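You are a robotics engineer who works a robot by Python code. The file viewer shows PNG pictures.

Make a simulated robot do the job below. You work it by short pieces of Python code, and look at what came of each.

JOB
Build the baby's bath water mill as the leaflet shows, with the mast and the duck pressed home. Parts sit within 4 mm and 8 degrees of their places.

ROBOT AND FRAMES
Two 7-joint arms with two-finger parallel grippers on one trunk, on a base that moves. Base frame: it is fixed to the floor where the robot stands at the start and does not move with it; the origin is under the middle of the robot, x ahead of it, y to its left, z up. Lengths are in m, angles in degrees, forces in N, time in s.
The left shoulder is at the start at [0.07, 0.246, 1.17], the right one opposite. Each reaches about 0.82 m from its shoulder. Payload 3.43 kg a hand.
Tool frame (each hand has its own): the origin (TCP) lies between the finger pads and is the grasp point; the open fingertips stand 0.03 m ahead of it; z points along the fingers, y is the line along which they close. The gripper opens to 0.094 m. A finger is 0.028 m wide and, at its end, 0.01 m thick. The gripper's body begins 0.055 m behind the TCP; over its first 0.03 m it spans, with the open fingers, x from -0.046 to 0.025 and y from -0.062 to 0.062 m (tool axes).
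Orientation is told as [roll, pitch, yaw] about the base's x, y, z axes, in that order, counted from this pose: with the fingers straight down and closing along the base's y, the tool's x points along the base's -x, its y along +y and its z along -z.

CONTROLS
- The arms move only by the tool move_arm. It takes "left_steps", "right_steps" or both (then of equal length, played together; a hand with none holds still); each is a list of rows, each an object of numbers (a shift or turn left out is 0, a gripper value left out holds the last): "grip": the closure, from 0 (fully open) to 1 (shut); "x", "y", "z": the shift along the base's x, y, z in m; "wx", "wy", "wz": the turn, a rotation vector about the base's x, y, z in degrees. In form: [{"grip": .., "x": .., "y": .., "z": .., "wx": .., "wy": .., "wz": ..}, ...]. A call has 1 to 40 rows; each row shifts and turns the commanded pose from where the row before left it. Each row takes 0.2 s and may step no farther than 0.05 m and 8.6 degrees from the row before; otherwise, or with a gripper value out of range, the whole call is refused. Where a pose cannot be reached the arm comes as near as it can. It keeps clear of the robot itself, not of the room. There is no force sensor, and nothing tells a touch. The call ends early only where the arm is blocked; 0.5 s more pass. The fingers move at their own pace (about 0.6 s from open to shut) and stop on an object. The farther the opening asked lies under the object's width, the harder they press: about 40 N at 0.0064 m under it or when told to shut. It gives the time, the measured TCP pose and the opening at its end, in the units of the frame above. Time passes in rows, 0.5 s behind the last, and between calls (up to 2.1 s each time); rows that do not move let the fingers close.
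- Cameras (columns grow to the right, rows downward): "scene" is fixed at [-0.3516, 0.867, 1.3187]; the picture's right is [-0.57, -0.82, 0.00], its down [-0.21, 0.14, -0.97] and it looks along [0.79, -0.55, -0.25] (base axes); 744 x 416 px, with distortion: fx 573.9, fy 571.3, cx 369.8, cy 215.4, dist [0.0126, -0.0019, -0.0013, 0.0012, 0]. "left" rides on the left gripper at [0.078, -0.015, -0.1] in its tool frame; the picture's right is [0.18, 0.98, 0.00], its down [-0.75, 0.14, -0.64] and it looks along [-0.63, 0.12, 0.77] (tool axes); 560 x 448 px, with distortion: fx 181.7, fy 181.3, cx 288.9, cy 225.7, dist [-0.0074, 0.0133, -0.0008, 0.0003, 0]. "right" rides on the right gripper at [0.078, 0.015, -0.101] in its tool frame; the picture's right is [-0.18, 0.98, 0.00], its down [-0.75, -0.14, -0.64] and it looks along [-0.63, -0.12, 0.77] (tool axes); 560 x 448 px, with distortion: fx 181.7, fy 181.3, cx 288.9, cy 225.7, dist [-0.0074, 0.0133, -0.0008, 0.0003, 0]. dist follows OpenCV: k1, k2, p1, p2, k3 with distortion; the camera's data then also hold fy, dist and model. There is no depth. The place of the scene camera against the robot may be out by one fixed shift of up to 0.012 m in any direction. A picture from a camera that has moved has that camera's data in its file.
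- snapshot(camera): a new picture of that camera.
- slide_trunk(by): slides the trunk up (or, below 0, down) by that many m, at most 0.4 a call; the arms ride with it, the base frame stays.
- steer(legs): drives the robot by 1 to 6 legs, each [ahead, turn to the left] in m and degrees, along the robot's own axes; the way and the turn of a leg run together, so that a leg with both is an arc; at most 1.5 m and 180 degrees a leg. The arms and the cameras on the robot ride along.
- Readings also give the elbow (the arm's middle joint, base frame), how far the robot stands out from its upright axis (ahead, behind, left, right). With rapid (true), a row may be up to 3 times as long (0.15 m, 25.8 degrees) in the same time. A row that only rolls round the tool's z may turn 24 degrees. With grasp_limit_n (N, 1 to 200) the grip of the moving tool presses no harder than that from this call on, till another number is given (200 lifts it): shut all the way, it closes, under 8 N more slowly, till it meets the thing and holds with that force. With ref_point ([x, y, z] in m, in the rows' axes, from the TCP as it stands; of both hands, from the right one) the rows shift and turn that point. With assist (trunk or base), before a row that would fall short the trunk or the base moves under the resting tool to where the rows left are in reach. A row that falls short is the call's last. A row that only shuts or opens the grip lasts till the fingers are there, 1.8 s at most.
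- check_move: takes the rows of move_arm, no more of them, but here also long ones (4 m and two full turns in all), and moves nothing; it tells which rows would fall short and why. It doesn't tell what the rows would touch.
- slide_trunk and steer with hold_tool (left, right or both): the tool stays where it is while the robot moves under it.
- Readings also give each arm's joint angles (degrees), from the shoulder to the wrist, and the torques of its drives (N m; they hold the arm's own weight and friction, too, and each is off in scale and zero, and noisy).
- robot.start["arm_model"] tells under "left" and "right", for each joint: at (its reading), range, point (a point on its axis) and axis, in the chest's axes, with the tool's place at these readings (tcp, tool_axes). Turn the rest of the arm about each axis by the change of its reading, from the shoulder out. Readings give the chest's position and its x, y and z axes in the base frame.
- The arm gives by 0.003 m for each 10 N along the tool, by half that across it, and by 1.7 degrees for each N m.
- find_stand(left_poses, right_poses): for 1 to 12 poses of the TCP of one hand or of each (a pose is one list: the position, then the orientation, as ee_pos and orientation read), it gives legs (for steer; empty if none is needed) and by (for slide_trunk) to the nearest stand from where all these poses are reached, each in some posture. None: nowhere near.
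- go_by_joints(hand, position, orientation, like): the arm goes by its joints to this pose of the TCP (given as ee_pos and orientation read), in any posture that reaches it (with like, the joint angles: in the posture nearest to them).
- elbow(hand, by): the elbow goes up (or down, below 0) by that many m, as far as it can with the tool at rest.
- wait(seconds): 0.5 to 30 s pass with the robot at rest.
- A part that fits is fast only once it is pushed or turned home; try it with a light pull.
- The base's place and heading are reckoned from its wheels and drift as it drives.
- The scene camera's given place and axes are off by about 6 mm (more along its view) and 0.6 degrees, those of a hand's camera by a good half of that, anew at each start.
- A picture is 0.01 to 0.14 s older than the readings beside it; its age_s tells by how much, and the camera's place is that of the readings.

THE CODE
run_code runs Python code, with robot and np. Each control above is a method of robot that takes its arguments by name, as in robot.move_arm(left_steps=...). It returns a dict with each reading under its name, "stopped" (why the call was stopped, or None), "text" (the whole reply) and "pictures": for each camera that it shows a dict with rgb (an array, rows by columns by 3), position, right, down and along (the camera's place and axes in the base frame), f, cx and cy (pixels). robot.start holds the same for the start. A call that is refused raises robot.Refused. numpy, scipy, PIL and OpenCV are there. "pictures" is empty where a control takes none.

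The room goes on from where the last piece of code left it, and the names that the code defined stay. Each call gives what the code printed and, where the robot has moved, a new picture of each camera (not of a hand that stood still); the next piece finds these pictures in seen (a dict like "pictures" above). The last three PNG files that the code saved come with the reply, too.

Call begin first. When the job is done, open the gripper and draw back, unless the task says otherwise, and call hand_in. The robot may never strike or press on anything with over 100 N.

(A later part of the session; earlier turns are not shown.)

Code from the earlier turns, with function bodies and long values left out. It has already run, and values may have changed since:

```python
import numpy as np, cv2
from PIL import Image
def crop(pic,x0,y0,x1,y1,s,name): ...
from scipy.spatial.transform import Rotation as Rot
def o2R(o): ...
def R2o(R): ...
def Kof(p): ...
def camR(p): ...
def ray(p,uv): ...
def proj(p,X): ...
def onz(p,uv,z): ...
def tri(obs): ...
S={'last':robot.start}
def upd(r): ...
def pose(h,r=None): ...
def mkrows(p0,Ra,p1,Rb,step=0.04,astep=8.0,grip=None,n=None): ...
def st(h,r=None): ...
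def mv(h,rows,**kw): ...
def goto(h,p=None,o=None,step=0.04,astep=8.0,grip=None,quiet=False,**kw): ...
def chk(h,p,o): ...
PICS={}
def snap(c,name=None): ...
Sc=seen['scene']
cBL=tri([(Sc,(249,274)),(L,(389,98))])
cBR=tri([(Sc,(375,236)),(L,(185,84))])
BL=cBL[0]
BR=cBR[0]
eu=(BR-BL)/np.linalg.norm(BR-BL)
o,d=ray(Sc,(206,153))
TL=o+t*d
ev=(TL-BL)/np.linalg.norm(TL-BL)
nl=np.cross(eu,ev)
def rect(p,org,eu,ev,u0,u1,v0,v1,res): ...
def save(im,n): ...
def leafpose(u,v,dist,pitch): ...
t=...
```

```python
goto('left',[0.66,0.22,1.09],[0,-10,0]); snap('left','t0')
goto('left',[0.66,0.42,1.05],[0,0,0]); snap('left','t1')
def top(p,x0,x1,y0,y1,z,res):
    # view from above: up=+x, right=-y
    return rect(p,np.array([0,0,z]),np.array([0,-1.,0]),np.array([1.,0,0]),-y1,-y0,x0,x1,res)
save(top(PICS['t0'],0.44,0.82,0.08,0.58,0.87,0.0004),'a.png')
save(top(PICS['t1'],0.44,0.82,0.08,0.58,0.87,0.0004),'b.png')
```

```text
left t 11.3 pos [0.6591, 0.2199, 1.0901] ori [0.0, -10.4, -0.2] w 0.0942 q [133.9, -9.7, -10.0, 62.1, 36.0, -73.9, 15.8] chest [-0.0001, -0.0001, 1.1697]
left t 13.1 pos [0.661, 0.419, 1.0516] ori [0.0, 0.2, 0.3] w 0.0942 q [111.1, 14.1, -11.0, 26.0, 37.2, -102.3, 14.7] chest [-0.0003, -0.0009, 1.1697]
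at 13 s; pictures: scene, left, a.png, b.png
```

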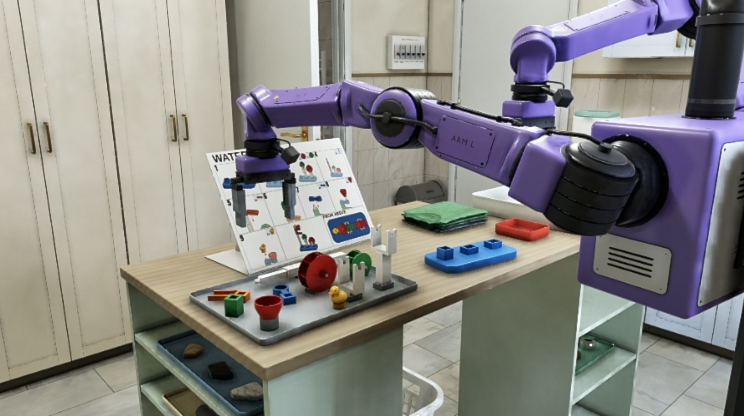

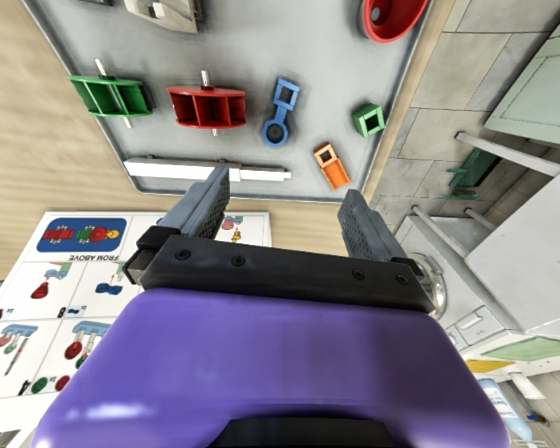

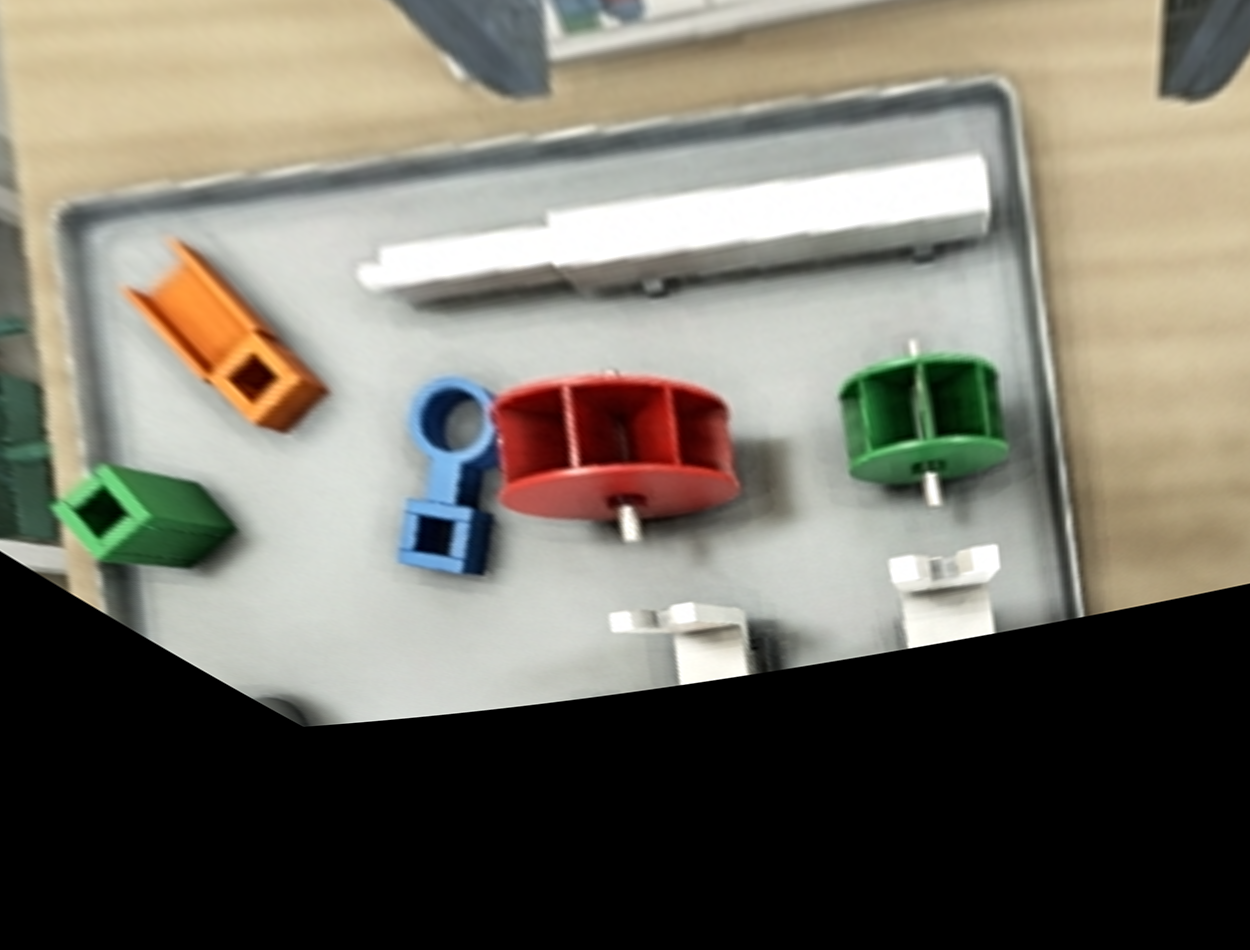

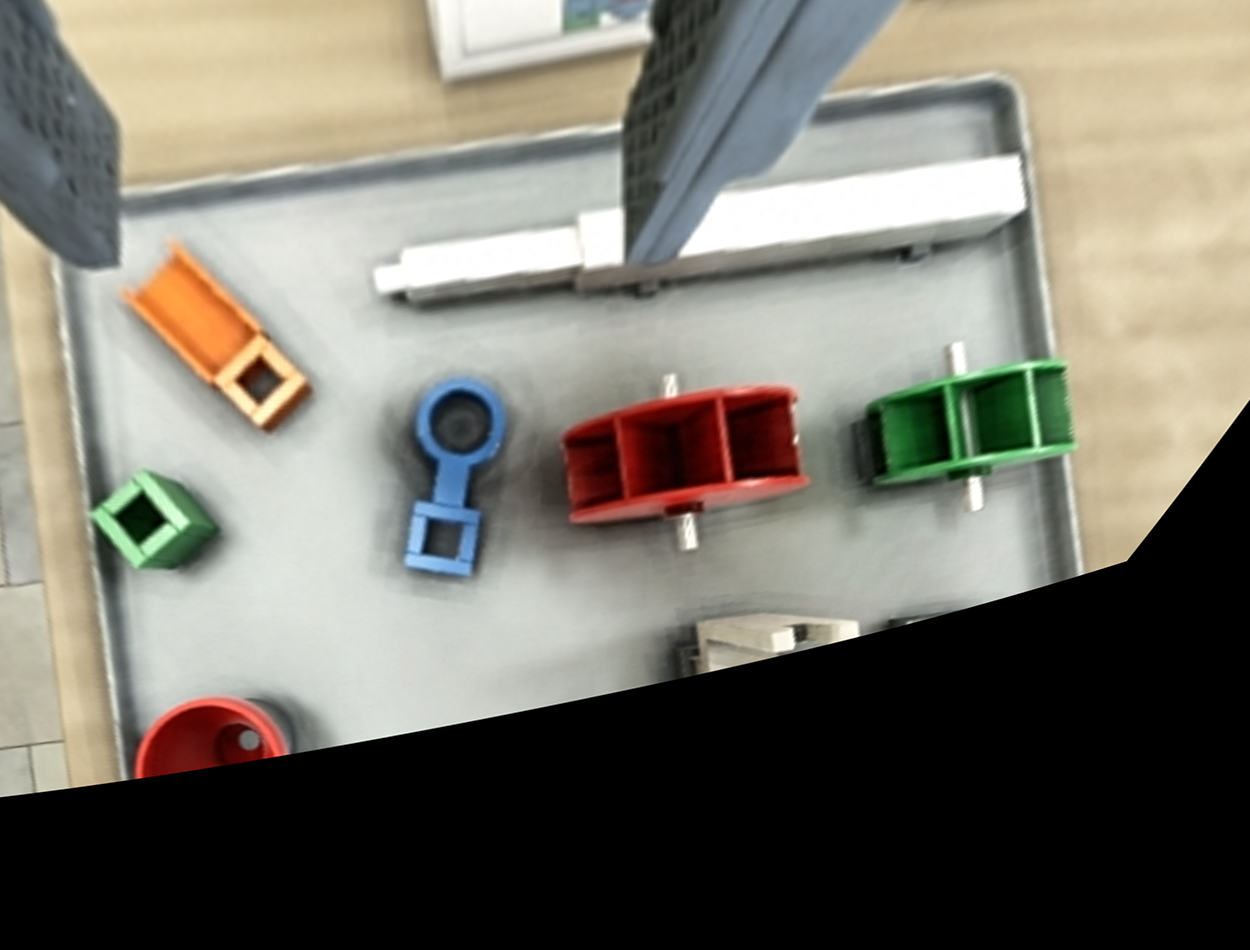

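```python
goto('left',[0.48,0.35,1.12],[0,0,0])
chk('right',[0.36,-0.25,1.16],[0,0,0])
goto('right',[0.36,-0.25,1.16],[0,0,0])
for yaw in (90,-90):
    r=robot.find_stand(left_poses=[[0.58,-0.155,0.98,0,0,yaw],[0.58,0.0,1.22,0,0,yaw],[0.73,0.3,0.9,0,0,yaw],[0.68,0.49,0.9,0,0,yaw],[0.51,0.48,0.93,0,0,yaw]])
    print(r['text'])
print(S['last']['text'])
```

```text
left t 15.9 pos [0.4809, 0.3503, 1.1206] ori [0.2, 0.1, -0.2] w 0.0942 q [161.4, -3.1, -18.9, 100.4, 30.5, -74.4, -0.8] chest [-0.0004, -0.0003, 1.17]
every row is in reach
right t 17.8 pos [0.3581, -0.2499, 1.1604] ori [0.4, 0.0, 0.0] w 0.0941 q [153.8, 66.5, 55.7, 125.8, 81.8, 120.9, -167.1] chest [-0.0003, 0.0009, 1.171]
legs: [[0.15, 0.0], [0.0, -15.0]]
by: 0.0
legs: [[0.0, -18.4], [0.2372, 0.0], [0.0, 18.4]]
by: 0.0
t: 17.8
left_ee_pos: [0.4806, 0.3491, 1.1192]
left_orientation: [0.2, 0.1, -0.2]
left_width: 0.0942
left_joint angles: [161.3, -3.1, -18.9, 100.5, 30.4, -74.2, -0.9]
left_joint torques: [10.38, -2.01, -2.39, -4.99, -0.1, 0.14, 0.04]
left_elbow: [0.1887, 0.2375, 1.4384]
right_ee_pos: [0.3581, -0.2499, 1.1604]
right_orientation: [0.4, 0.0, 0.0]
right_width: 0.0941
right_joint angles: [153.8, 66.5, 55.7, 125.8, 81.8, 120.9, -167.1]
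right_joint torques: [7.0, -3.11, 9.56, -4.6, -0.17, -0.02, -0.18]
right_elbow: [0.1454, -0.5009, 1.2871]
right joints allow a turn about the tool's z of: [340.0, 0.0]
trunk travel left (down, up): [-0.75, 0.09]
robot x, y, heading: [0.0045, -0.0013, -0.4]
stands out: [0.529, 0.272, 0.412, 0.577]
chest position: [-0.0003, 0.0009, 1.171]
chest axes: [[1.0, 0.0, -0.0001], [0.0, 1.0, 0.0004], [0.0001, -0.0004, 1.0]]
at 18 s; pictures: scene, right, left
```

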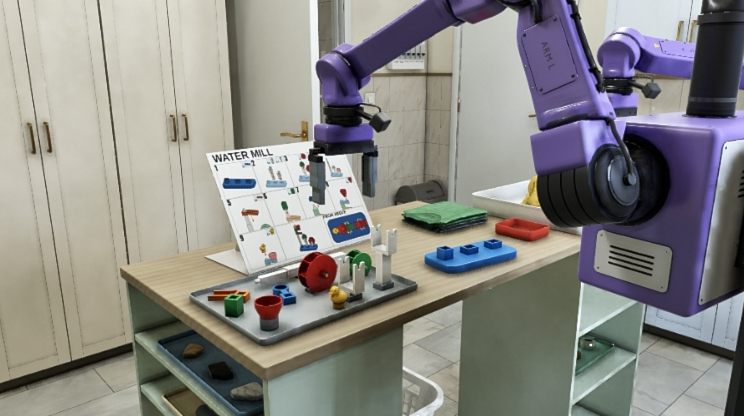

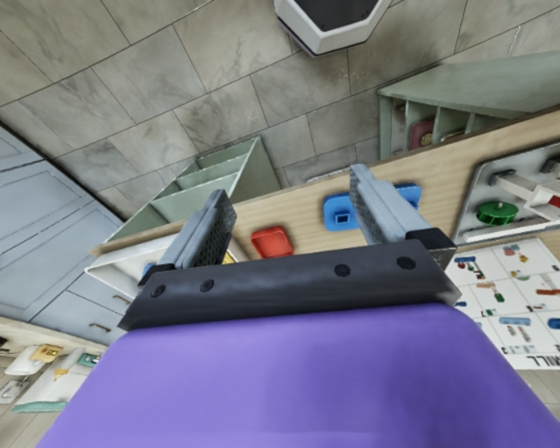

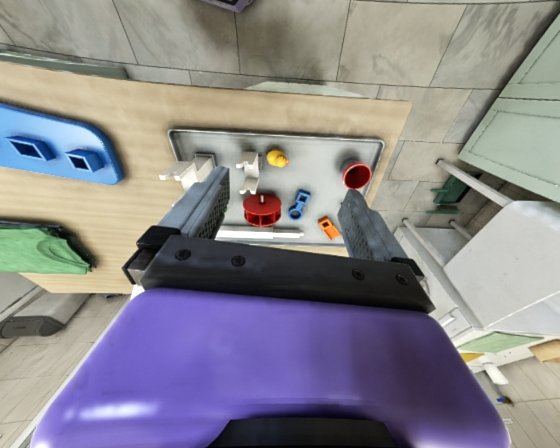

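```python
Rr=seen['right']
for n,uv,z in [('base front',(315,54),0.2),('base front',(365,42),0.2),('base wheel',(305,55),0.05),('cab L floor',(378,88),0),('cab L floor2',(560,52),0),('cab R floor',(260,137),0),('table edge',(390,158),0.864),('table edge',(240,192),0.864)]:
    print(n,onz(Rr,uv,z))
crop(Rr,230,0,560,220,4,'a.png')
```

```text
base front [ 0.2423 -0.1079  0.2   ]
base front [0.2469 0.0963 0.2   ]
base wheel [ 0.2313 -0.138   0.05  ]
cab L floor [0.4355 0.2462 0.    ]
cab L floor2 [0.4896 1.0705 0.    ]
cab R floor [ 0.5544 -0.466   0.    ]
table edge [ 0.4601 -0.0414  0.864 ]
table edge [ 0.4785 -0.391   0.864 ]
at 18 s; pictures: a.png
```

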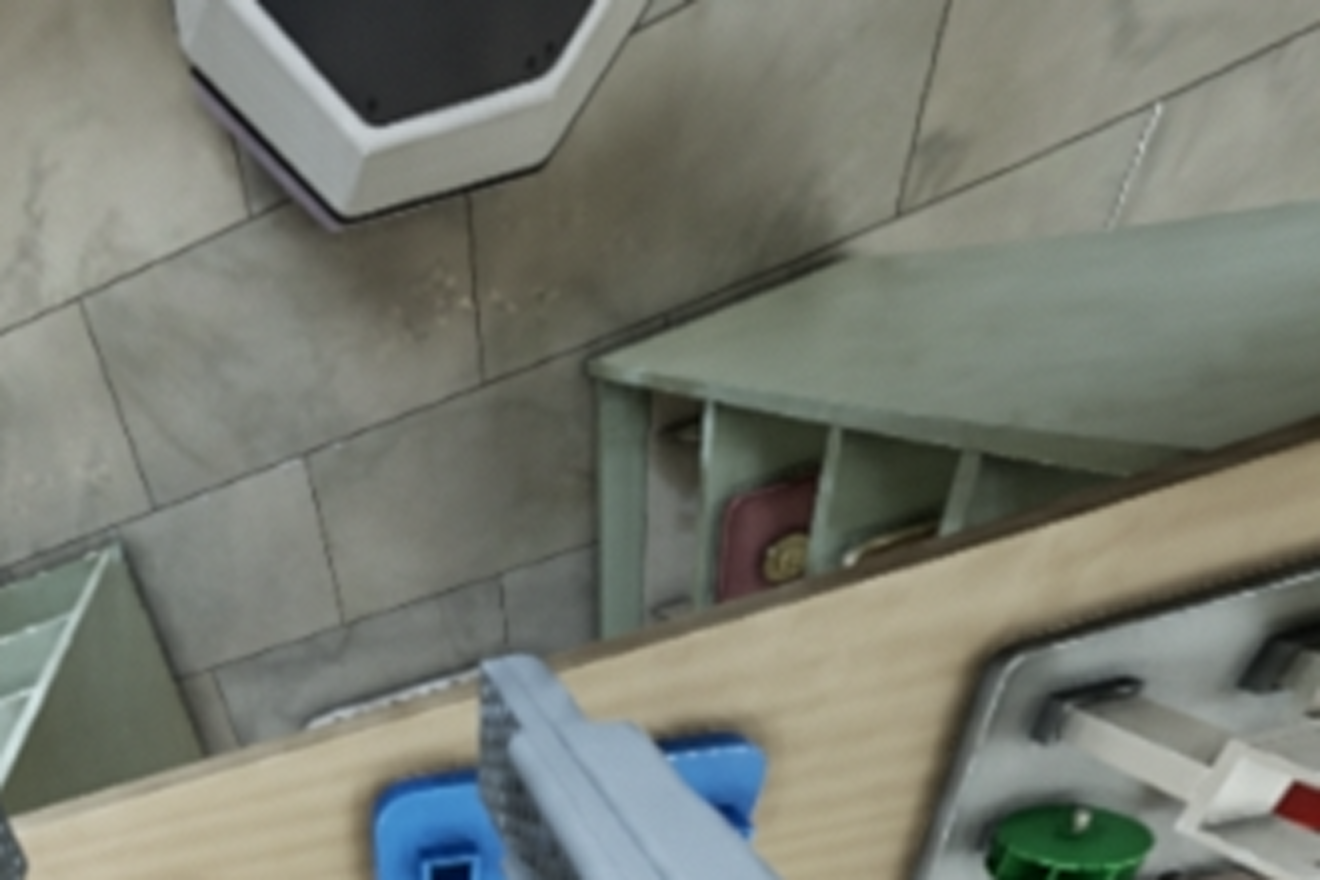

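```python
r=upd(robot.steer(legs=[[0.14,0]]));print(r['text'])
```

```text
t: 19.5
left_ee_pos: [0.6217, 0.3516, 1.1202]
left_orientation: [0.2, 0.2, -0.1]
left_width: 0.0942
left_joint angles: [161.3, -3.1, -18.8, 100.6, 30.4, -74.1, -0.9]
left_joint torques: [10.18, -2.01, -2.25, -5.48, -0.05, -0.01, 0.06]
left_elbow: [0.3273, 0.2395, 1.4355]
right_ee_pos: [0.5012, -0.2489, 1.1601]
right_orientation: [0.0, 0.1, 0.1]
right_width: 0.0941
right_joint angles: [153.8, 66.2, 55.6, 125.7, 81.8, 121.1, -167.2]
right_joint torques: [7.17, -3.17, 9.44, -4.39, -0.03, -0.03, -0.22]
right_elbow: [0.2855, -0.5004, 1.287]
trunk travel left (down, up): [-0.751, 0.089]
robot x, y, heading: [0.1402, 0.0008, -0.0]
stands out: [0.531, 0.272, 0.412, 0.576]
chest position: [0.1425, -0.0002, 1.1702]
chest axes: [[1.0, 0.0015, -0.0016], [-0.0015, 1.0, 0.0], [0.0016, 0.0, 1.0]]
at 20 s; pictures: scene, right, left
```

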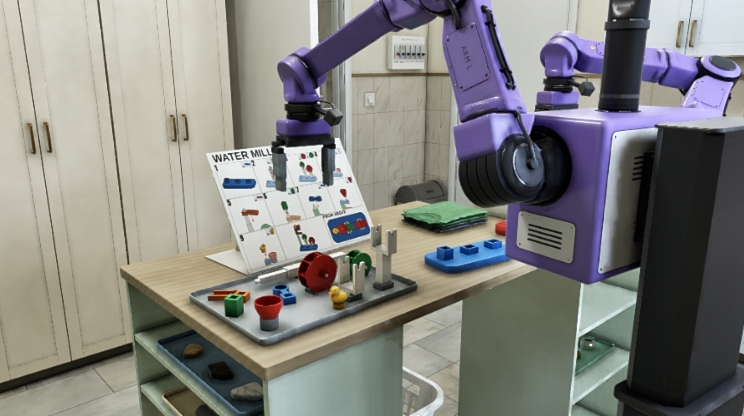

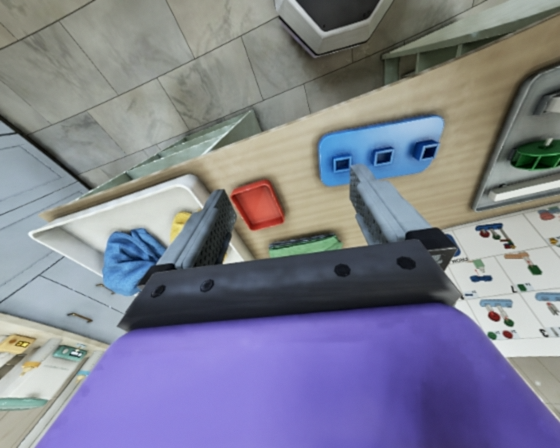

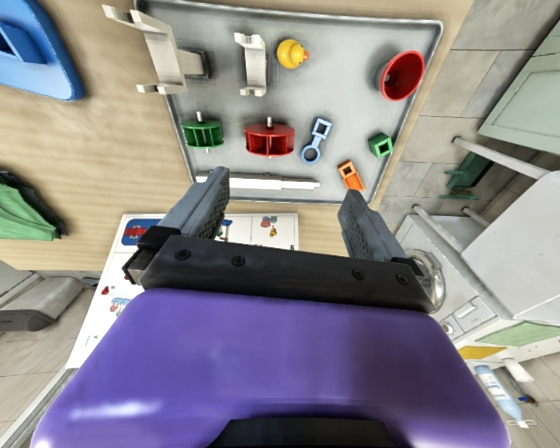

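```python
def Rz(a): return Rot.from_euler('z',a,degrees=True).as_matrix()
def Ry(a): return Rot.from_euler('y',a,degrees=True).as_matrix()
def Rx(a): return Rot.from_euler('x',a,degrees=True).as_matrix()
CAMT={'left':np.array([0.078,-0.015,-0.1]),'right':np.array([0.078,0.015,-0.101])}
def aim(h,c,R,dist,ang=12):
    dirn=R@np.array([-np.sin(np.radians(ang)),0,np.cos(np.radians(ang))])
    return np.array(c)-dirn*dist-R@CAMT[h]
def reach(h,p,R,**kw):
    p0,Ra=pose(h); R=(np.array(R) if np.ndim(R)==2 else o2R(R))
    rows=mkrows(p0,Ra,p,R)
    if len(rows)>40: rows=mkrows(p0,Ra,p,R,n=40)
    t=robot.check_move(**{h+'_steps':rows})['text']
    return t
def sgoto(h,p,R,**kw):
    t=reach(h,p,R)
    if 'every row is in reach' not in t:
        print('NOT REACHED',np.round(p,3),t); return None
    return goto(h,p,R,**kw)
cL=BL+0.2*eu+0.15*ev
views=[(-50,10,0,0.3),(-50,10,45,0.3),(-50,10,90,0.3),(-35,-15,70,0.3),(-35,30,20,0.28),(-25,10,0,0.26),(-40,10,-45,0.3),(-45,10,-85,0.3),(-35,35,-60,0.3),(-60,-15,-20,0.32),(-65,10,0,0.32)]
VP=[]
for pit,yaw,sp,d in views:
    R=o2R([0,pit,yaw])@Rz(sp); t=aim('left',cL,R,d)
    pts=[t+R@np.array([a,b,0.03]) for a in(-.014,.014) for b in (-.057,.057)]+[t+R@np.array([0.1,0,-0.1])]
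    print(t,'leaf clear',round(min((q-BL)@nl for q in pts),3),'minz',round(min(q[2] for q in pts),3)); VP.append((t,R))
```

```text
[0.7622 0.2058 1.1375] leaf clear 0.154 minz 1.108
[0.7687 0.1913 1.1421] leaf clear 0.147 minz 1.084
[0.7671 0.1756 1.137 ] leaf clear 0.147 minz 1.074
[0.8066 0.2304 1.1708] leaf clear 0.106 minz 1.113
[0.8276 0.1812 1.1572] leaf clear 0.104 minz 1.114
[0.8554 0.2223 1.1512] leaf clear 0.078 minz 1.118
[0.7749 0.2148 1.1497] leaf clear 0.135 minz 1.094
[0.7537 0.2062 1.1284] leaf clear 0.145 minz 1.066
[0.7944 0.1662 1.1567] leaf clear 0.119 minz 1.1
[0.73   0.2795 1.1126] leaf clear 0.14 minz 1.069
[0.7129 0.1971 1.1016] leaf clear 0.181 minz 1.053
at 20 s; pictures: none, as the robot has not moved
```

```python
for i,(t,R) in enumerate(VP):
    r=sgoto('left',t,R)
    if r is None: continue
    snap('left','cal%d'%i)
ks=[k for k in PICS if k.startswith('cal')]
ims=[rect(PICS[k],BL,eu,ev,-0.01,0.42,-0.01,0.3,0.001) for k in ks]
while len(ims)%4: ims.append(np.zeros_like(ims[0]))
save(np.vstack([np.hstack(ims[i:i+4]) for i in range(0,len(ims),4)]),'a.png')
```

```text
left t 23.7 pos [0.7605, 0.206, 1.1371] ori [-0.2, -49.9, 10.1] w 0.0942 q [143.8, 33.8, 39.5, 106.7, -89.4, -59.1, 100.7] chest [0.1409, 0.0008, 1.1715]
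left t 25.6 pos [0.7688, 0.1912, 1.1411] ori [40.0, -32.9, -47.4] w 0.0942 q [142.9, 30.6, 40.5, 103.9, -87.3, -58.9, 55.4] chest [0.1398, 0.0002, 1.1706]
left t 27.5 pos [0.7663, 0.1761, 1.1373] ori [50.2, -0.2, -80.1] w 0.0942 q [141.5, 28.9, 42.0, 103.9, -88.1, -60.1, 13.4] chest [0.1417, -0.0006, 1.1719]
left t 29.4 pos [0.8067, 0.23, 1.1708] ori [33.4, -11.3, -88.3] w 0.0942 q [131.9, 38.5, 53.1, 80.5, -51.4, -64.4, -32.9] chest [0.1415, -0.0006, 1.1719]
left t 32.3 pos [0.8279, 0.181, 1.1585] ori [13.4, -32.8, 6.2] w 0.0942 q [135.5, 6.6, 32.5, 66.3, -40.6, -71.9, 69.2] chest [0.1407, 0.0011, 1.1708]
left t 33.3 pos [0.8555, 0.2231, 1.1506] ori [0.3, -24.7, 9.3] w 0.0942 q [126.0, 14.2, 39.2, 51.2, -29.8, -77.0, 53.2] chest [0.1408, -0.0001, 1.1702]
left t 35.2 pos [0.7741, 0.2128, 1.1498] ori [-31.1, -26.8, 63.2] w 0.0942 q [154.4, 11.7, 18.3, 95.7, -46.9, -39.1, 112.4] chest [0.141, 0.0002, 1.1708]
left t 37.5 pos [0.7534, 0.2064, 1.1288] ori [-44.7, -3.5, 96.3] w 0.0942 q [160.6, -5.3, 6.8, 105.5, -38.7, -18.1, 146.6] chest [0.141, -0.0, 1.1709]
left t 38.7 pos [0.7946, 0.1668, 1.1541] ori [-30.9, -16.7, 99.6] w 0.0942 q [145.5, -6.7, 16.2, 74.0, -21.3, -63.3, 146.7] chest [0.1409, 0.0003, 1.1707]
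left t 42.3 pos [0.7292, 0.2786, 1.1152] ori [-31.3, -54.6, 21.1] w 0.0942 q [144.2, 69.8, 36.5, 118.7, -110.6, -35.6, 81.1] chest [0.141, 0.0003, 1.1703]
left t 43.8 pos [0.7131, 0.1977, 1.1009] ori [0.0, -65.0, 10.2] w 0.0942 q [133.9, 43.8, 45.5, 124.9, -119.3, -78.6, 129.9] chest [0.1409, 0.0012, 1.1728]
at 44 s; pictures: scene, left, a.png
```

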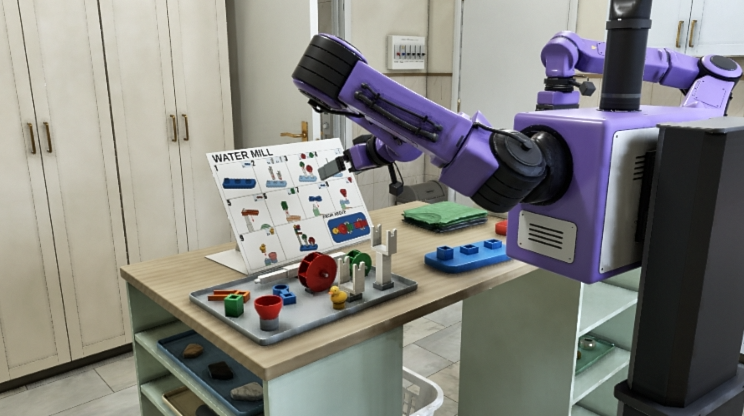

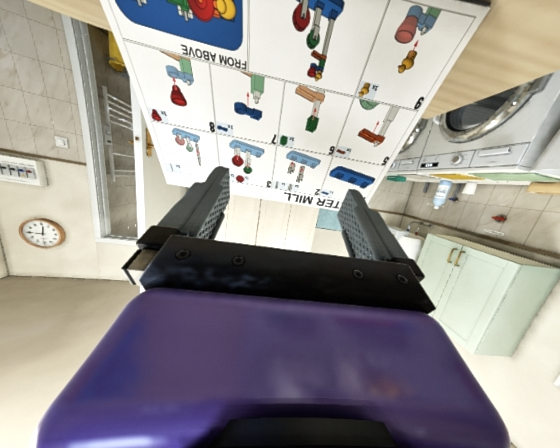

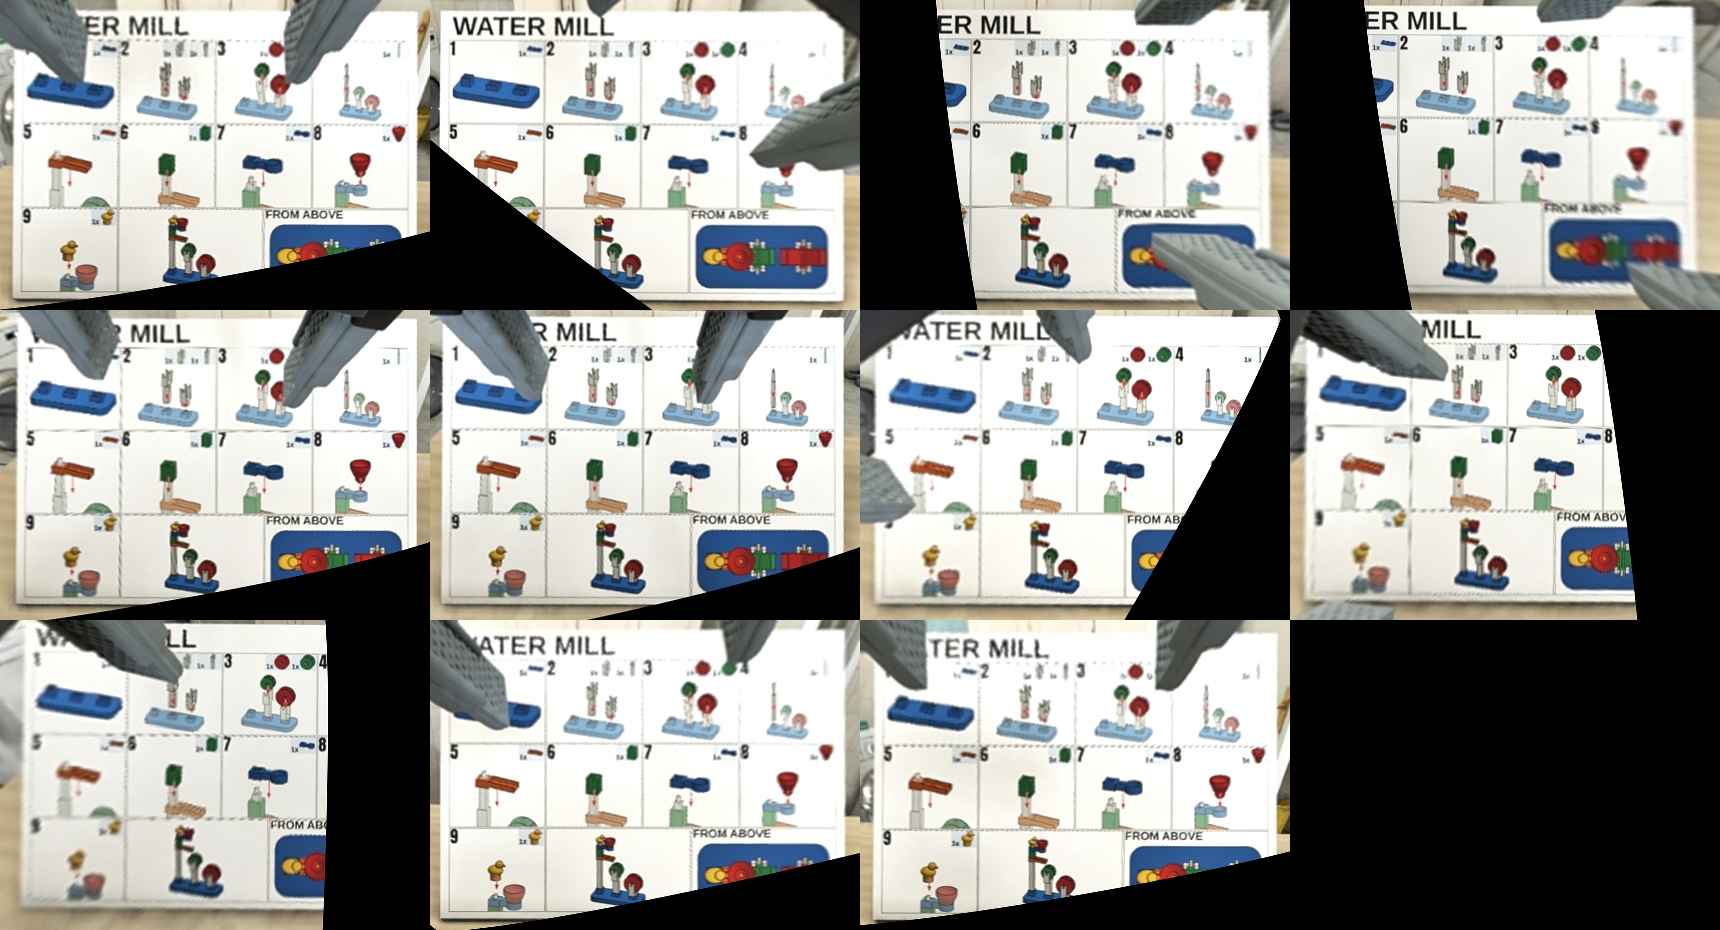

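```python
for k in ks+['t0','t1','leaf3']:
    p=PICS[k];t,R=p['tool'];print(k,R.T@(p['position']-t),Rot.from_matrix(R.T@camR(p)).as_rotvec(degrees=True),p['age_s'])
def gmask(h):
    m=np.ones((448,560),np.uint8)
    if h=='left':
        poly=[(0,448),(0,400),(110,290),(115,262),(132,228),(160,213),(186,180),(212,160),(236,162),(236,232),(332,244),(332,205),(345,183),(366,186),(392,215),(410,250),(432,265),(445,310),(560,440),(560,448)]
    else:
        poly=[(0,448),(0,430),(110,322),(140,262),(170,235),(208,183),(230,183),(243,215),(236,254),(350,238),(343,165),(366,158),(398,182),(428,222),(462,235),(468,295),(560,375),(560,448)]
    cv2.fillPoly(m,[np.array(poly,np.int32)],0);return m
GM={h:gmask(h) for h in('left','right')}
def rectm(p,h,*a):
    q=dict(p);q['rgb']=GM[h]*255
    return rect(p,*a),rect(q,*a)>250
RES=0.0005;U0,U1,V0,V1=-0.01,0.42,-0.01,0.3
def prep(p,h):
    im,m=rectm(p,h,BL,eu,ev,U0,U1,V0,V1,RES)
    return cv2.GaussianBlur(im.astype(np.float32),(0,0),1.5),m
RI={k:prep(PICS[k],'left') for k in ks}
ref='cal4'
def subpix(r):
    _,mx,_,(x,y)=cv2.minMaxLoc(r)
    if x<1 or y<1 or x>=r.shape[1]-1 or y>=r.shape[0]-1: return None
    dx=0.5*(r[y,x-1]-r[y,x+1])/(r[y,x-1]-2*r[y,x]+r[y,x+1]);dy=0.5*(r[y-1,x]-r[y+1,x])/(r[y-1,x]-2*r[y,x]+r[y+1,x])
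    return x+dx,y+dy,mx
TEMPL=[]
hw=24
for rk in ['cal4','cal1','cal7']:
    im,m=RI[rk];g=cv2.cvtColor(im,cv2.COLOR_RGB2GRAY)
    mm=cv2.erode(m.astype(np.uint8),np.ones((2*hw+5,2*hw+5),np.uint8));mm[:70]=0;mm[-55:]=0;mm[:,:60]=0;mm[:,-70:]=0
    for (x,y,_) in TEMPL: cv2.circle(mm,(x,y),30,0,-1)
    c=cv2.goodFeaturesToTrack(cv2.GaussianBlur(g,(0,0),2),60,0.04,32,mask=mm,blockSize=21)
    if c is None: continue
    for x,y in c[:,0].astype(int): TEMPL.append((int(x),int(y),im[y-hw:y+hw+1,x-hw:x+hw+1].copy()))
print(len(TEMPL))
def matchleaf(p,h,sr=26):
    im,m=prep(p,h);out=[]
    im=cv2.copyMakeBorder(im,60,60,60,60,cv2.BORDER_CONSTANT);m=np.pad(m,60)
    for j,(x,y,T) in enumerate(TEMPL):
        x+=60;y+=60
        r=cv2.matchTemplate(im[y-hw-sr:y+hw+sr+1,x-hw-sr:x+hw+sr+1],T,cv2.TM_CCOEFF_NORMED)
        s=subpix(r)
        if s is None or s[2]<0.88: continue
        xx=x-sr+s[0];yy=y-sr+s[1]
        if not m[int(yy)-hw:int(yy)+hw+1,int(xx)-hw:int(xx)+hw+1].all(): continue
        X=BL+(U0+(xx-60)*RES)*eu+(V1-(yy-60)*RES)*ev
        out.append((j,proj(p,X)[0]))
    return out
OBS={k:matchleaf(PICS[k],'left') for k in ks}
print({k:len(v) for k,v in OBS.items()})
```

```text
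cal0 [ 0.0785 -0.0166 -0.1003] [-33.3875 -27.506   75.9853] 0.034
cal1 [ 0.0773 -0.0156 -0.1009] [-33.2199 -27.418   75.9814] 0.025
cal2 [ 0.077  -0.0151 -0.1002] [-33.1497 -27.5949  75.9995] 0.035
cal3 [ 0.0785 -0.0133 -0.1003] [-33.2705 -27.5803  76.0091] 0.045
cal4 [ 0.0771 -0.0161 -0.0991] [-33.209  -27.5041  75.9048] 0.052
cal5 [ 0.0776 -0.0146 -0.1006] [-33.3362 -27.513   75.8743] 0.032
cal6 [ 0.078  -0.0148 -0.1004] [-33.1051 -27.6876  75.928 ] 0.025
cal7 [ 0.0785 -0.015  -0.0998] [-33.2549 -27.6362  75.9147] 0.034
cal8 [ 0.0792 -0.0154 -0.1017] [-32.9555 -27.6639  76.0994] 0.029
cal9 [ 0.0781 -0.0151 -0.0984] [-33.2515 -27.7505  75.8312] 0.027
cal10 [ 0.0778 -0.0165 -0.0999] [-33.1497 -27.5862  75.9457] 0.039
t0 [ 0.0776 -0.0143 -0.1005] [-33.3563 -27.7176  76.0013] 0.041
t1 [ 0.0765 -0.0148 -0.0998] [-33.1784 -27.6375  75.9099] 0.051
leaf3 [ 0.0777 -0.016  -0.1003] [-33.1787 -27.6195  75.9331] 0.053
95
{'cal0': 69, 'cal1': 72, 'cal2': 61, 'cal3': 46, 'cal4': 74, 'cal5': 73, 'cal6': 67, 'cal7': 65, 'cal8': 61, 'cal9': 73, 'cal10': 71}
at 44 s; pictures: none, as the robot has not moved
```

```python
from scipy.optimize import least_squares
from scipy.sparse import lil_matrix
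def rv(v): return Rot.from_rotvec(v).as_matrix()
def projc(p,C,R,X):
    Xc=(X-C)@R;x=Xc[:,0]/Xc[:,2];y=Xc[:,1]/Xc[:,2];k1,k2,p1,p2,k3=p['dist'];r2=x*x+y*y;f=1+k1*r2+k2*r2*r2
    return np.stack([p['f']*(x*f+2*p1*x*y+p2*(r2+2*x*x))+p['cx'],p['fy']*(y*f+p1*(r2+2*y*y)+2*p2*x*y)+p['cy']],1)
UV0=np.array([[U0+x*RES,V1-y*RES] for x,y,_ in TEMPL]);NT=len(TEMPL)
def BA(keys,sp=0.0006,sr=np.radians(0.1)):
    n=len(keys)
    def unpack(z): return z[:6],z[6:9],z[9:9+2*NT].reshape(-1,2),z[9+2*NT:].reshape(-1,6)
    def pts(pl,uv): 
        q=UV0+uv
        return BL+q[:,:1]*eu+q[:,1:]*ev+(pl[0]+pl[1]*(q[:,:1]-.2)+pl[2]*(q[:,1:]-.14))*nl
    def cam(k,he,d):
        p=PICS[k];R=camR(p);return p['position']+R@he[:3]+d[:3],rv(d[3:])@R@rv(he[3:])
    def f(z):
        he,pl,uv,D=unpack(z);X=pts(pl,uv);out=[]
        for k,d in zip(keys,D):
            C,R=cam(k,he,d);j=[o[0] for o in OBS[k]];u=np.array([o[1] for o in OBS[k]])
            out.append((projc(PICS[k],C,R,X[j])-u).ravel()/0.2)
        out+= [(D[:,:3]/sp).ravel(),(D[:,3:]/sr).ravel(),uv.ravel()/0.05,he[:3]/0.004,he[3:]/0.008]
        return np.concatenate(out)
    s=least_squares(f,np.zeros(9+2*NT+6*n),loss='soft_l1',x_scale=0.001,max_nfev=30)
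    he,pl,uv,D=unpack(s.x);cov=np.linalg.inv(s.jac.T@s.jac)
    no=sum(2*len(OBS[k]) for k in keys)
    print('px rms',np.sqrt(np.mean(s.fun[:no]**2))*0.2,'he',he[:3]*1000,np.degrees(he[3:]),'sd',np.sqrt(np.diag(cov))[:3]*1000,np.degrees(np.sqrt(np.diag(cov))[3:6]))
    return he,pl,pts(pl,uv),D,[cam(k,he,d) for k,d in zip(keys,D)]
he,pl,LX,D,cams=BA(ks)
print(np.c_[D[:,:3]*1000,np.degrees(D[:,3:])])
E=[]
for k,(C,R) in zip(ks,cams):
    t,Rt=PICS[k]['tool'];E.append(np.r_[Rt.T@(C-t)*1000,Rot.from_matrix(Rt.T@R).as_rotvec(degrees=True)])
E=np.array(E);print(E,E.mean(0),E.std(0))
```

```text
px rms 0.07855650054353468 he [-0.6781 -0.5852  7.3114] [0.0686 0.1743 0.0413] sd [0.6773 2.2589 3.9347] [0.0527 0.1181 0.1158]
[[ 0.3618 -0.1243  0.13   -0.0653 -0.0309 -0.0214]
 [ 0.7812 -1.9974  0.4861 -0.0312 -0.061   0.0232]
 [ 1.6873 -3.3841  0.588  -0.0353 -0.1344 -0.0315]
 [-0.0708 -5.2154 -1.1376 -0.0018 -0.097  -0.0263]
 [-2.4887 -0.75    0.2933  0.0327  0.0523 -0.0364]
 [-1.5618 -2.5863 -0.0105 -0.0712  0.0256 -0.0896]
 [-0.8568 -0.8621 -1.6121 -0.0198  0.0051 -0.0337]
 [-1.2499 -1.6042 -1.3664 -0.1233 -0.0024  0.0149]
 [-2.1879  0.0982 -1.2772 -0.1095 -0.0158  0.1041]
 [ 0.9465 -1.7493 -0.7099  0.0873  0.0452 -0.085 ]
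 [ 0.9029 -0.6593  0.2406  0.0277 -0.0479  0.013 ]]
[[ 73.8758 -16.6279 -94.1417 -33.4239 -27.3476  75.9152]
 [ 71.0818 -16.4855 -94.8919 -33.3528 -27.2186  75.9275]
 [ 69.0424 -13.8241 -93.7561 -33.3679 -27.3569  75.9918]
 [ 69.3611 -14.5019 -92.699  -33.4258 -27.3588  76.0538]
 [ 74.8442 -16.0414 -94.7963 -33.2516 -27.289   75.966 ]
 [ 75.1007 -16.7529 -95.4486 -33.2881 -27.3646  75.8952]
 [ 75.4189 -13.8819 -93.828  -33.1323 -27.4792  75.9338]
 [ 75.7841 -12.9726 -93.8634 -33.2956 -27.3325  75.8357]
 [ 74.8796 -12.8332 -95.6276 -33.044  -27.3591  75.9762]
 [ 74.2251 -16.3582 -90.9054 -33.2375 -27.5329  75.9355]
 [ 72.9532 -17.2142 -93.2709 -33.2669 -27.4207  75.9415]] [ 73.3243 -15.2267 -93.9299 -33.2806 -27.3691  75.9429] [2.309  1.5633 1.281  0.111  0.0814 0.0533]
at 44 s; pictures: none, as the robot has not moved
```

```python
def GN(f,z,it=6,eps=1e-6,nrob=0,c=2.0):
    z=np.array(z,float)
    for i in range(it):
        r=f(z);J=np.empty((len(r),len(z)))
        for j in range(len(z)):
            zz=z.copy();zz[j]+=eps;J[:,j]=(f(zz)-r)/eps
        w=np.ones(len(r))
        if nrob and i>0: w[:nrob]=1/np.sqrt(1+(r[:nrob]/c)**2)
        Jw=J*w[:,None];H=Jw.T@Jw
        dz=-np.linalg.solve(H+1e-9*np.eye(len(z)),Jw.T@(r*w));z+=dz
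    return z,f(z),np.linalg.inv(H+1e-9*np.eye(len(z)))
def BA(keys,sp=0.0006,sr=np.radians(0.1),src='cam'):
    n=len(keys);CR={};
    for k in keys:
        p=PICS[k]
        if src=='cam': CR[k]=(p['position'],camR(p))
        else:
            t,Rt=p['tool'];CR[k]=(t+Rt@HE0[0],Rt@HE0[1])
    JJ={k:([o[0] for o in OBS[k]],np.array([o[1] for o in OBS[k]])) for k in keys}
    def unpack(z): return z[:6],z[6:9],z[9:9+2*NT].reshape(-1,2),z[9+2*NT:].reshape(-1,6)
    def pts(pl,uv): 
        q=UV0+uv
        return BL+q[:,:1]*eu+q[:,1:]*ev+(pl[0]+pl[1]*(q[:,:1]-.2)+pl[2]*(q[:,1:]-.14))*nl
    def cam(k,he,d):
        C,R=CR[k];return C+R@he[:3]+d[:3],rv(d[3:])@R@rv(he[3:])
    def f(z):
        he,pl,uv,D=unpack(z);X=pts(pl,uv);out=[]
        for k,d in zip(keys,D):
            C,R=cam(k,he,d);j,u=JJ[k]
            out.append((projc(PICS[k],C,R,X[j])-u).ravel()/0.12)
        out+= [(D[:,:3]/sp).ravel(),(D[:,3:]/sr).ravel(),uv.ravel()/0.5,he[:3]/0.004,he[3:]/0.008]
        return np.concatenate(out)
    no=sum(2*len(OBS[k]) for k in keys)
    z,r,cov=GN(f,np.zeros(9+2*NT+6*n),nrob=no)
    he,pl,uv,D=unpack(z)
    print('px rms',np.sqrt(np.mean(r[:no]**2))*0.12,'he',he[:3]*1000,np.degrees(he[3:]),'sd',np.sqrt(np.diag(cov))[:3]*1000,np.degrees(np.sqrt(np.diag(cov))[3:6]))
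    return he,pl,pts(pl,uv),D,[cam(k,he,d) for k,d in zip(keys,D)]
allp=[p for k,p in PICS.items() if 'tool' in p]
HE0=(np.mean([p['tool'][1].T@(p['position']-p['tool'][0]) for p in allp],0),Rot.from_matrix([p['tool'][1].T@camR(p) for p in allp]).mean().as_matrix())
print(HE0)
for src in('cam','tool'):
    he,pl,LX,D,cams=BA(ks,src=src)
    print(np.c_[D[:,:3]*1000,np.degrees(D[:,3:])]);print('rms',np.sqrt((D**2).mean(0))*[1e3,1e3,1e3,57.3,57.3,57.3], 'tool frame',HE0[1]@he[:3]*1000)
```

```text
(array([ 0.0779, -0.0153, -0.1002]), array([[ 0.1838, -0.7537, -0.631 ],
       [ 0.983 ,  0.1409,  0.1179],
       [ 0.0001, -0.642 ,  0.7667]]))
px rms 0.06218946897816865 he [0.6572 4.2959 0.3441] [0.1545 0.2559 0.0896] sd [0.3039 1.4193 2.3854] [0.0409 0.0791 0.0782]
[[ 0.1657  1.0377  0.1397 -0.0678 -0.0216 -0.0353]
 [ 0.0701 -0.0627  0.1718 -0.0451  0.0098  0.0446]
 [ 0.5259 -0.2343  0.0564 -0.0191 -0.1536  0.0083]
 [-0.6453 -0.6579 -0.397  -0.0308 -0.0642 -0.0088]
 [-1.0343  0.1782  0.4881  0.03    0.1223 -0.0564]
 [ 0.3002 -0.8362  0.0591 -0.1151  0.0768 -0.1103]
 [ 0.2022 -0.2021 -0.4631  0.0607 -0.0453 -0.0021]
 [ 0.1393 -0.5544  0.1803  0.0237 -0.0568  0.0914]
 [ 0.7334  0.4919  0.2085  0.0488  0.0318  0.1355]
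 [-0.3362  0.8473 -0.0748  0.0296  0.1208 -0.1018]
 [-0.1209 -0.0078 -0.3692  0.0518 -0.0144  0.0442]]
rms [0.4872 0.5727 0.2835 0.0542 0.0799 0.0725] tool frame [-3.334   1.2921 -2.494 ]
px rms 0.06205377933920513 he [ 1.4767  5.4782 -1.3171] [0.2188 0.1549 0.1776] sd [0.3048 1.4234 2.3852] [0.0409 0.0791 0.0782]
[[-0.2011  0.2998  0.0751  0.0037  0.007   0.0565]
 [-0.6964 -0.2356  0.4966 -0.0158  0.0366  0.1159]
 [ 0.1717 -0.4589 -0.2574 -0.0128 -0.0808 -0.0544]
 [-0.1759  0.1423  0.1352 -0.0334 -0.0959 -0.0389]
 [-0.2009  0.2794 -0.6075  0.0252  0.1522  0.0133]
 [-0.225  -0.1253  0.0837 -0.0284  0.0861  0.038 ]
 [-0.243   0.4267 -0.4029  0.0607 -0.0867 -0.0344]
 [ 0.1933 -0.107  -0.1183  0.0545  0.0037  0.1511]
 [ 0.2222 -0.1585  0.9477  0.1005 -0.0004 -0.0778]
 [ 0.907   0.4899 -0.3396 -0.1104  0.05   -0.1176]
 [ 0.2483 -0.5534 -0.0126 -0.0016  0.0054 -0.0433]]
rms [0.3939 0.3351 0.4159 0.0539 0.0725 0.0789] tool frame [-3.0262  2.0683 -4.5266]
at 44 s; pictures: none, as the robot has not moved
```

```python
SV=[([0.74,0.22,1.13],[0,-15,0]),([0.76,0.25,1.06],[0,0,0]),([0.70,0.42,1.03],[0,0,0]),([0.60,0.45,1.02],[0,0,0]),([0.58,0.30,1.06],[0,0,0]),([0.58,0.17,1.09],[0,0,0]),([0.60,-0.02,1.06],[0,0,0]),([0.61,-0.10,0.98],[0,0,0])]
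for i,(t,o) in enumerate(SV):
    if sgoto('left',t,o) is not None: snap('left','s%d'%i)
ims=[PICS['s%d'%i]['rgb'][:260][::-1,::-1] for i in range(8) if 's%d'%i in PICS]
while len(ims)%3: ims.append(np.zeros_like(ims[0]))
save(np.vstack([np.hstack(ims[i:i+3]) for i in range(0,len(ims),3)]),'a.png')
```

```text
left t 45.7 pos [0.7405, 0.2201, 1.1295] ori [0.0, -15.1, -0.2] w 0.0942 q [131.2, 36.6, 54.4, 84.9, -40.9, -87.9, 63.8] chest [0.1409, 0.0009, 1.1727]
left t 47.5 pos [0.7608, 0.2513, 1.0602] ori [0.1, 0.0, 0.2] w 0.0942 q [119.1, 29.8, 52.4, 65.8, -27.9, -98.6, 55.6] chest [0.1404, 0.0006, 1.1697]
left t 49.9 pos [0.6992, 0.4184, 1.0328] ori [0.2, -0.1, 0.2] w 0.0942 q [124.7, 56.1, 47.8, 79.1, -39.3, -98.5, 44.8] chest [0.14, 0.0012, 1.1715]
left t 51.1 pos [0.5999, 0.4495, 1.0181] ori [-0.2, 0.2, -0.3] w 0.0942 q [137.2, 80.0, 43.9, 101.7, -47.8, -108.4, 52.8] chest [0.1407, -0.0007, 1.1724]
left t 52.4 pos [0.5786, 0.3006, 1.0597] ori [0.0, -0.1, 0.2] w 0.0942 q [141.2, 66.3, 46.1, 116.5, -39.2, -103.8, 74.6] chest [0.1389, -0.0009, 1.1699]
left t 53.7 pos [0.5802, 0.1707, 1.0899] ori [-0.1, 0.2, -0.2] w 0.0942 q [137.8, 44.0, 54.6, 113.6, -30.6, -95.0, 84.3] chest [0.141, 0.0002, 1.1715]
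left t 55.3 pos [0.5996, -0.0208, 1.0586] ori [0.2, 0.1, 0.2] w 0.0942 q [126.9, 9.3, 62.1, 91.3, -27.0, -86.1, 91.9] chest [0.1398, -0.0005, 1.1706]
left t 56.4 pos [0.61, -0.1002, 0.9819] ori [-0.2, -0.2, -0.3] w 0.0942 q [115.3, -6.5, 60.7, 76.1, -32.5, -80.5, 91.7] chest [0.14, -0.0009, 1.1709]
at 56 s; pictures: scene, left, a.png
```

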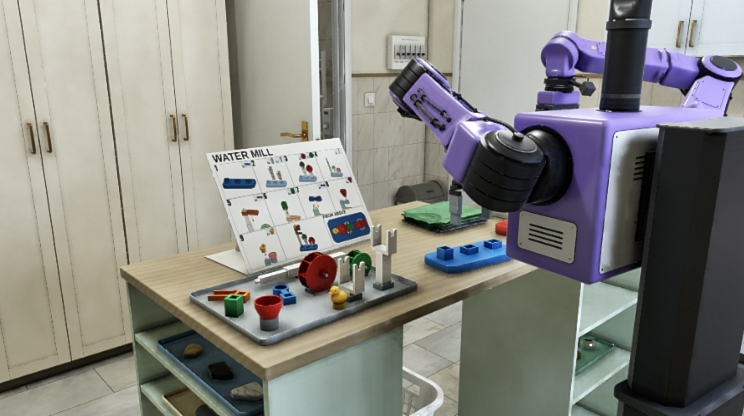

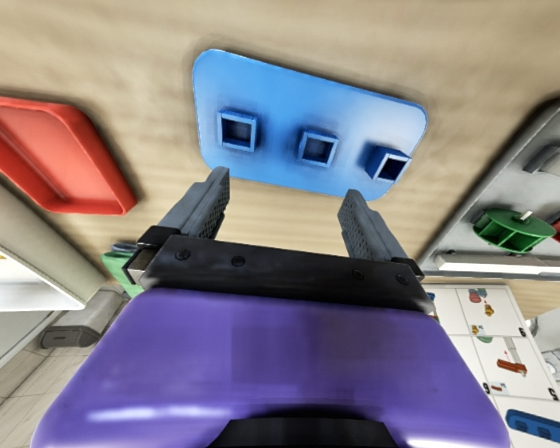

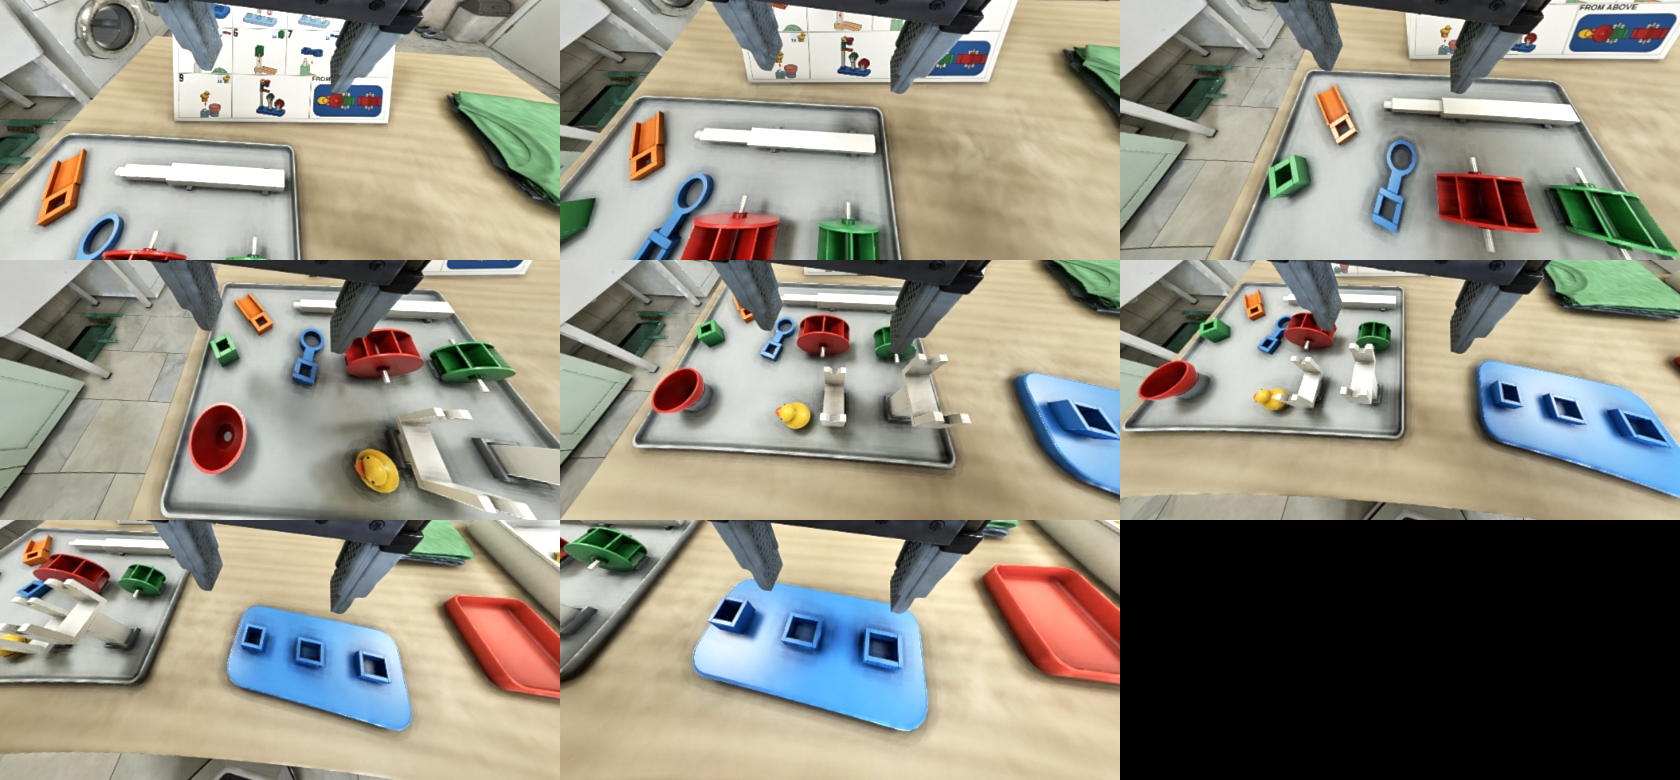

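```python
SV=[([0.585,-0.17,0.97],[0,0,-90]),([0.585,-0.09,0.97],[0,0,-90]),([0.585,-0.02,0.98],[0,0,-90]),([0.585,-0.02,1.08],[0,0,-90]),([0.56,0.12,1.08],[0,0,-90]),([0.56,0.21,1.07],[0,0,-90]),([0.66,0.2,1.05],[0,0,-90]),([0.66,0.33,1.03],[0,0,-90]),([0.64,0.44,0.99],[0,0,-90]),([0.53,0.42,1.0],[0,0,-90])]
for i,(t,o) in enumerate(SV):
    if sgoto('left',t,o) is not None: snap('left','u%d'%i)
def sheet(keys,name,n=3,rows=260):
    ims=[PICS[k]['rgb'][:rows][::-1,::-1] for k in keys if k in PICS]
    while len(ims)%n: ims.append(np.zeros_like(ims[0]))
    save(np.vstack([np.hstack(ims[i:i+n]) for i in range(0,len(ims),n)]),name)
sheet(['u%d'%i for i in range(10)],'a.png')
```

```text
left t 59.3 pos [0.5855, -0.1693, 0.9685] ori [0.2, 0.0, -89.9] w 0.0942 q [100.0, -14.6, 76.1, 64.8, -45.5, -95.2, 15.4] chest [0.14, -0.0007, 1.1709]
left t 60.2 pos [0.5856, -0.0909, 0.9708] ori [-0.2, -0.3, -89.8] w 0.0942 q [102.1, 2.0, 75.9, 84.1, -48.4, -92.7, 16.9] chest [0.1397, -0.0017, 1.1702]
left t 61.1 pos [0.5845, -0.0192, 0.9799] ori [0.1, 0.1, -89.9] w 0.0942 q [105.1, 15.3, 74.6, 97.0, -49.1, -92.4, 15.8] chest [0.1397, -0.0013, 1.1697]
left t 62.3 pos [0.5863, -0.0186, 1.0796] ori [0.2, 0.1, -90.4] w 0.0942 q [115.0, 15.6, 79.1, 93.9, -34.3, -102.7, 16.5] chest [0.1413, -0.0007, 1.1723]
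left t 64.3 pos [0.5588, 0.1191, 1.0819] ori [-0.3, 0.2, -89.9] w 0.0942 q [118.3, 42.9, 77.2, 115.4, -34.5, -106.7, 13.7] chest [0.1415, -0.0014, 1.1695]
left t 66.0 pos [0.5605, 0.2091, 1.0701] ori [0.1, 0.0, -89.9] w 0.0942 q [117.8, 59.6, 75.1, 120.7, -37.6, -110.8, 5.5] chest [0.1395, -0.0006, 1.1721]
left t 67.2 pos [0.6588, 0.2013, 1.0469] ori [-0.1, 0.0, -89.8] w 0.0942 q [109.7, 46.4, 75.9, 97.8, -42.2, -107.6, -6.0] chest [0.1406, -0.0003, 1.1716]
left t 68.5 pos [0.6594, 0.3294, 1.0316] ori [0.1, -0.3, -90.4] w 0.0942 q [106.9, 62.4, 76.8, 96.8, -46.1, -110.4, -21.2] chest [0.1405, -0.0006, 1.172]
left t 69.7 pos [0.642, 0.44, 0.9899] ori [-0.2, 0.0, -90.0] w 0.0942 q [102.0, 74.2, 77.1, 93.2, -52.4, -107.6, -37.2] chest [0.1404, -0.0001, 1.172]
left t 70.9 pos [0.529, 0.4183, 1.0011] ori [0.2, 0.3, -90.1] w 0.0942 q [107.6, 94.9, 76.4, 120.6, -51.3, -115.3, -25.9] chest [0.1404, -0.0002, 1.1719]
at 71 s; pictures: scene, left, a.png
```

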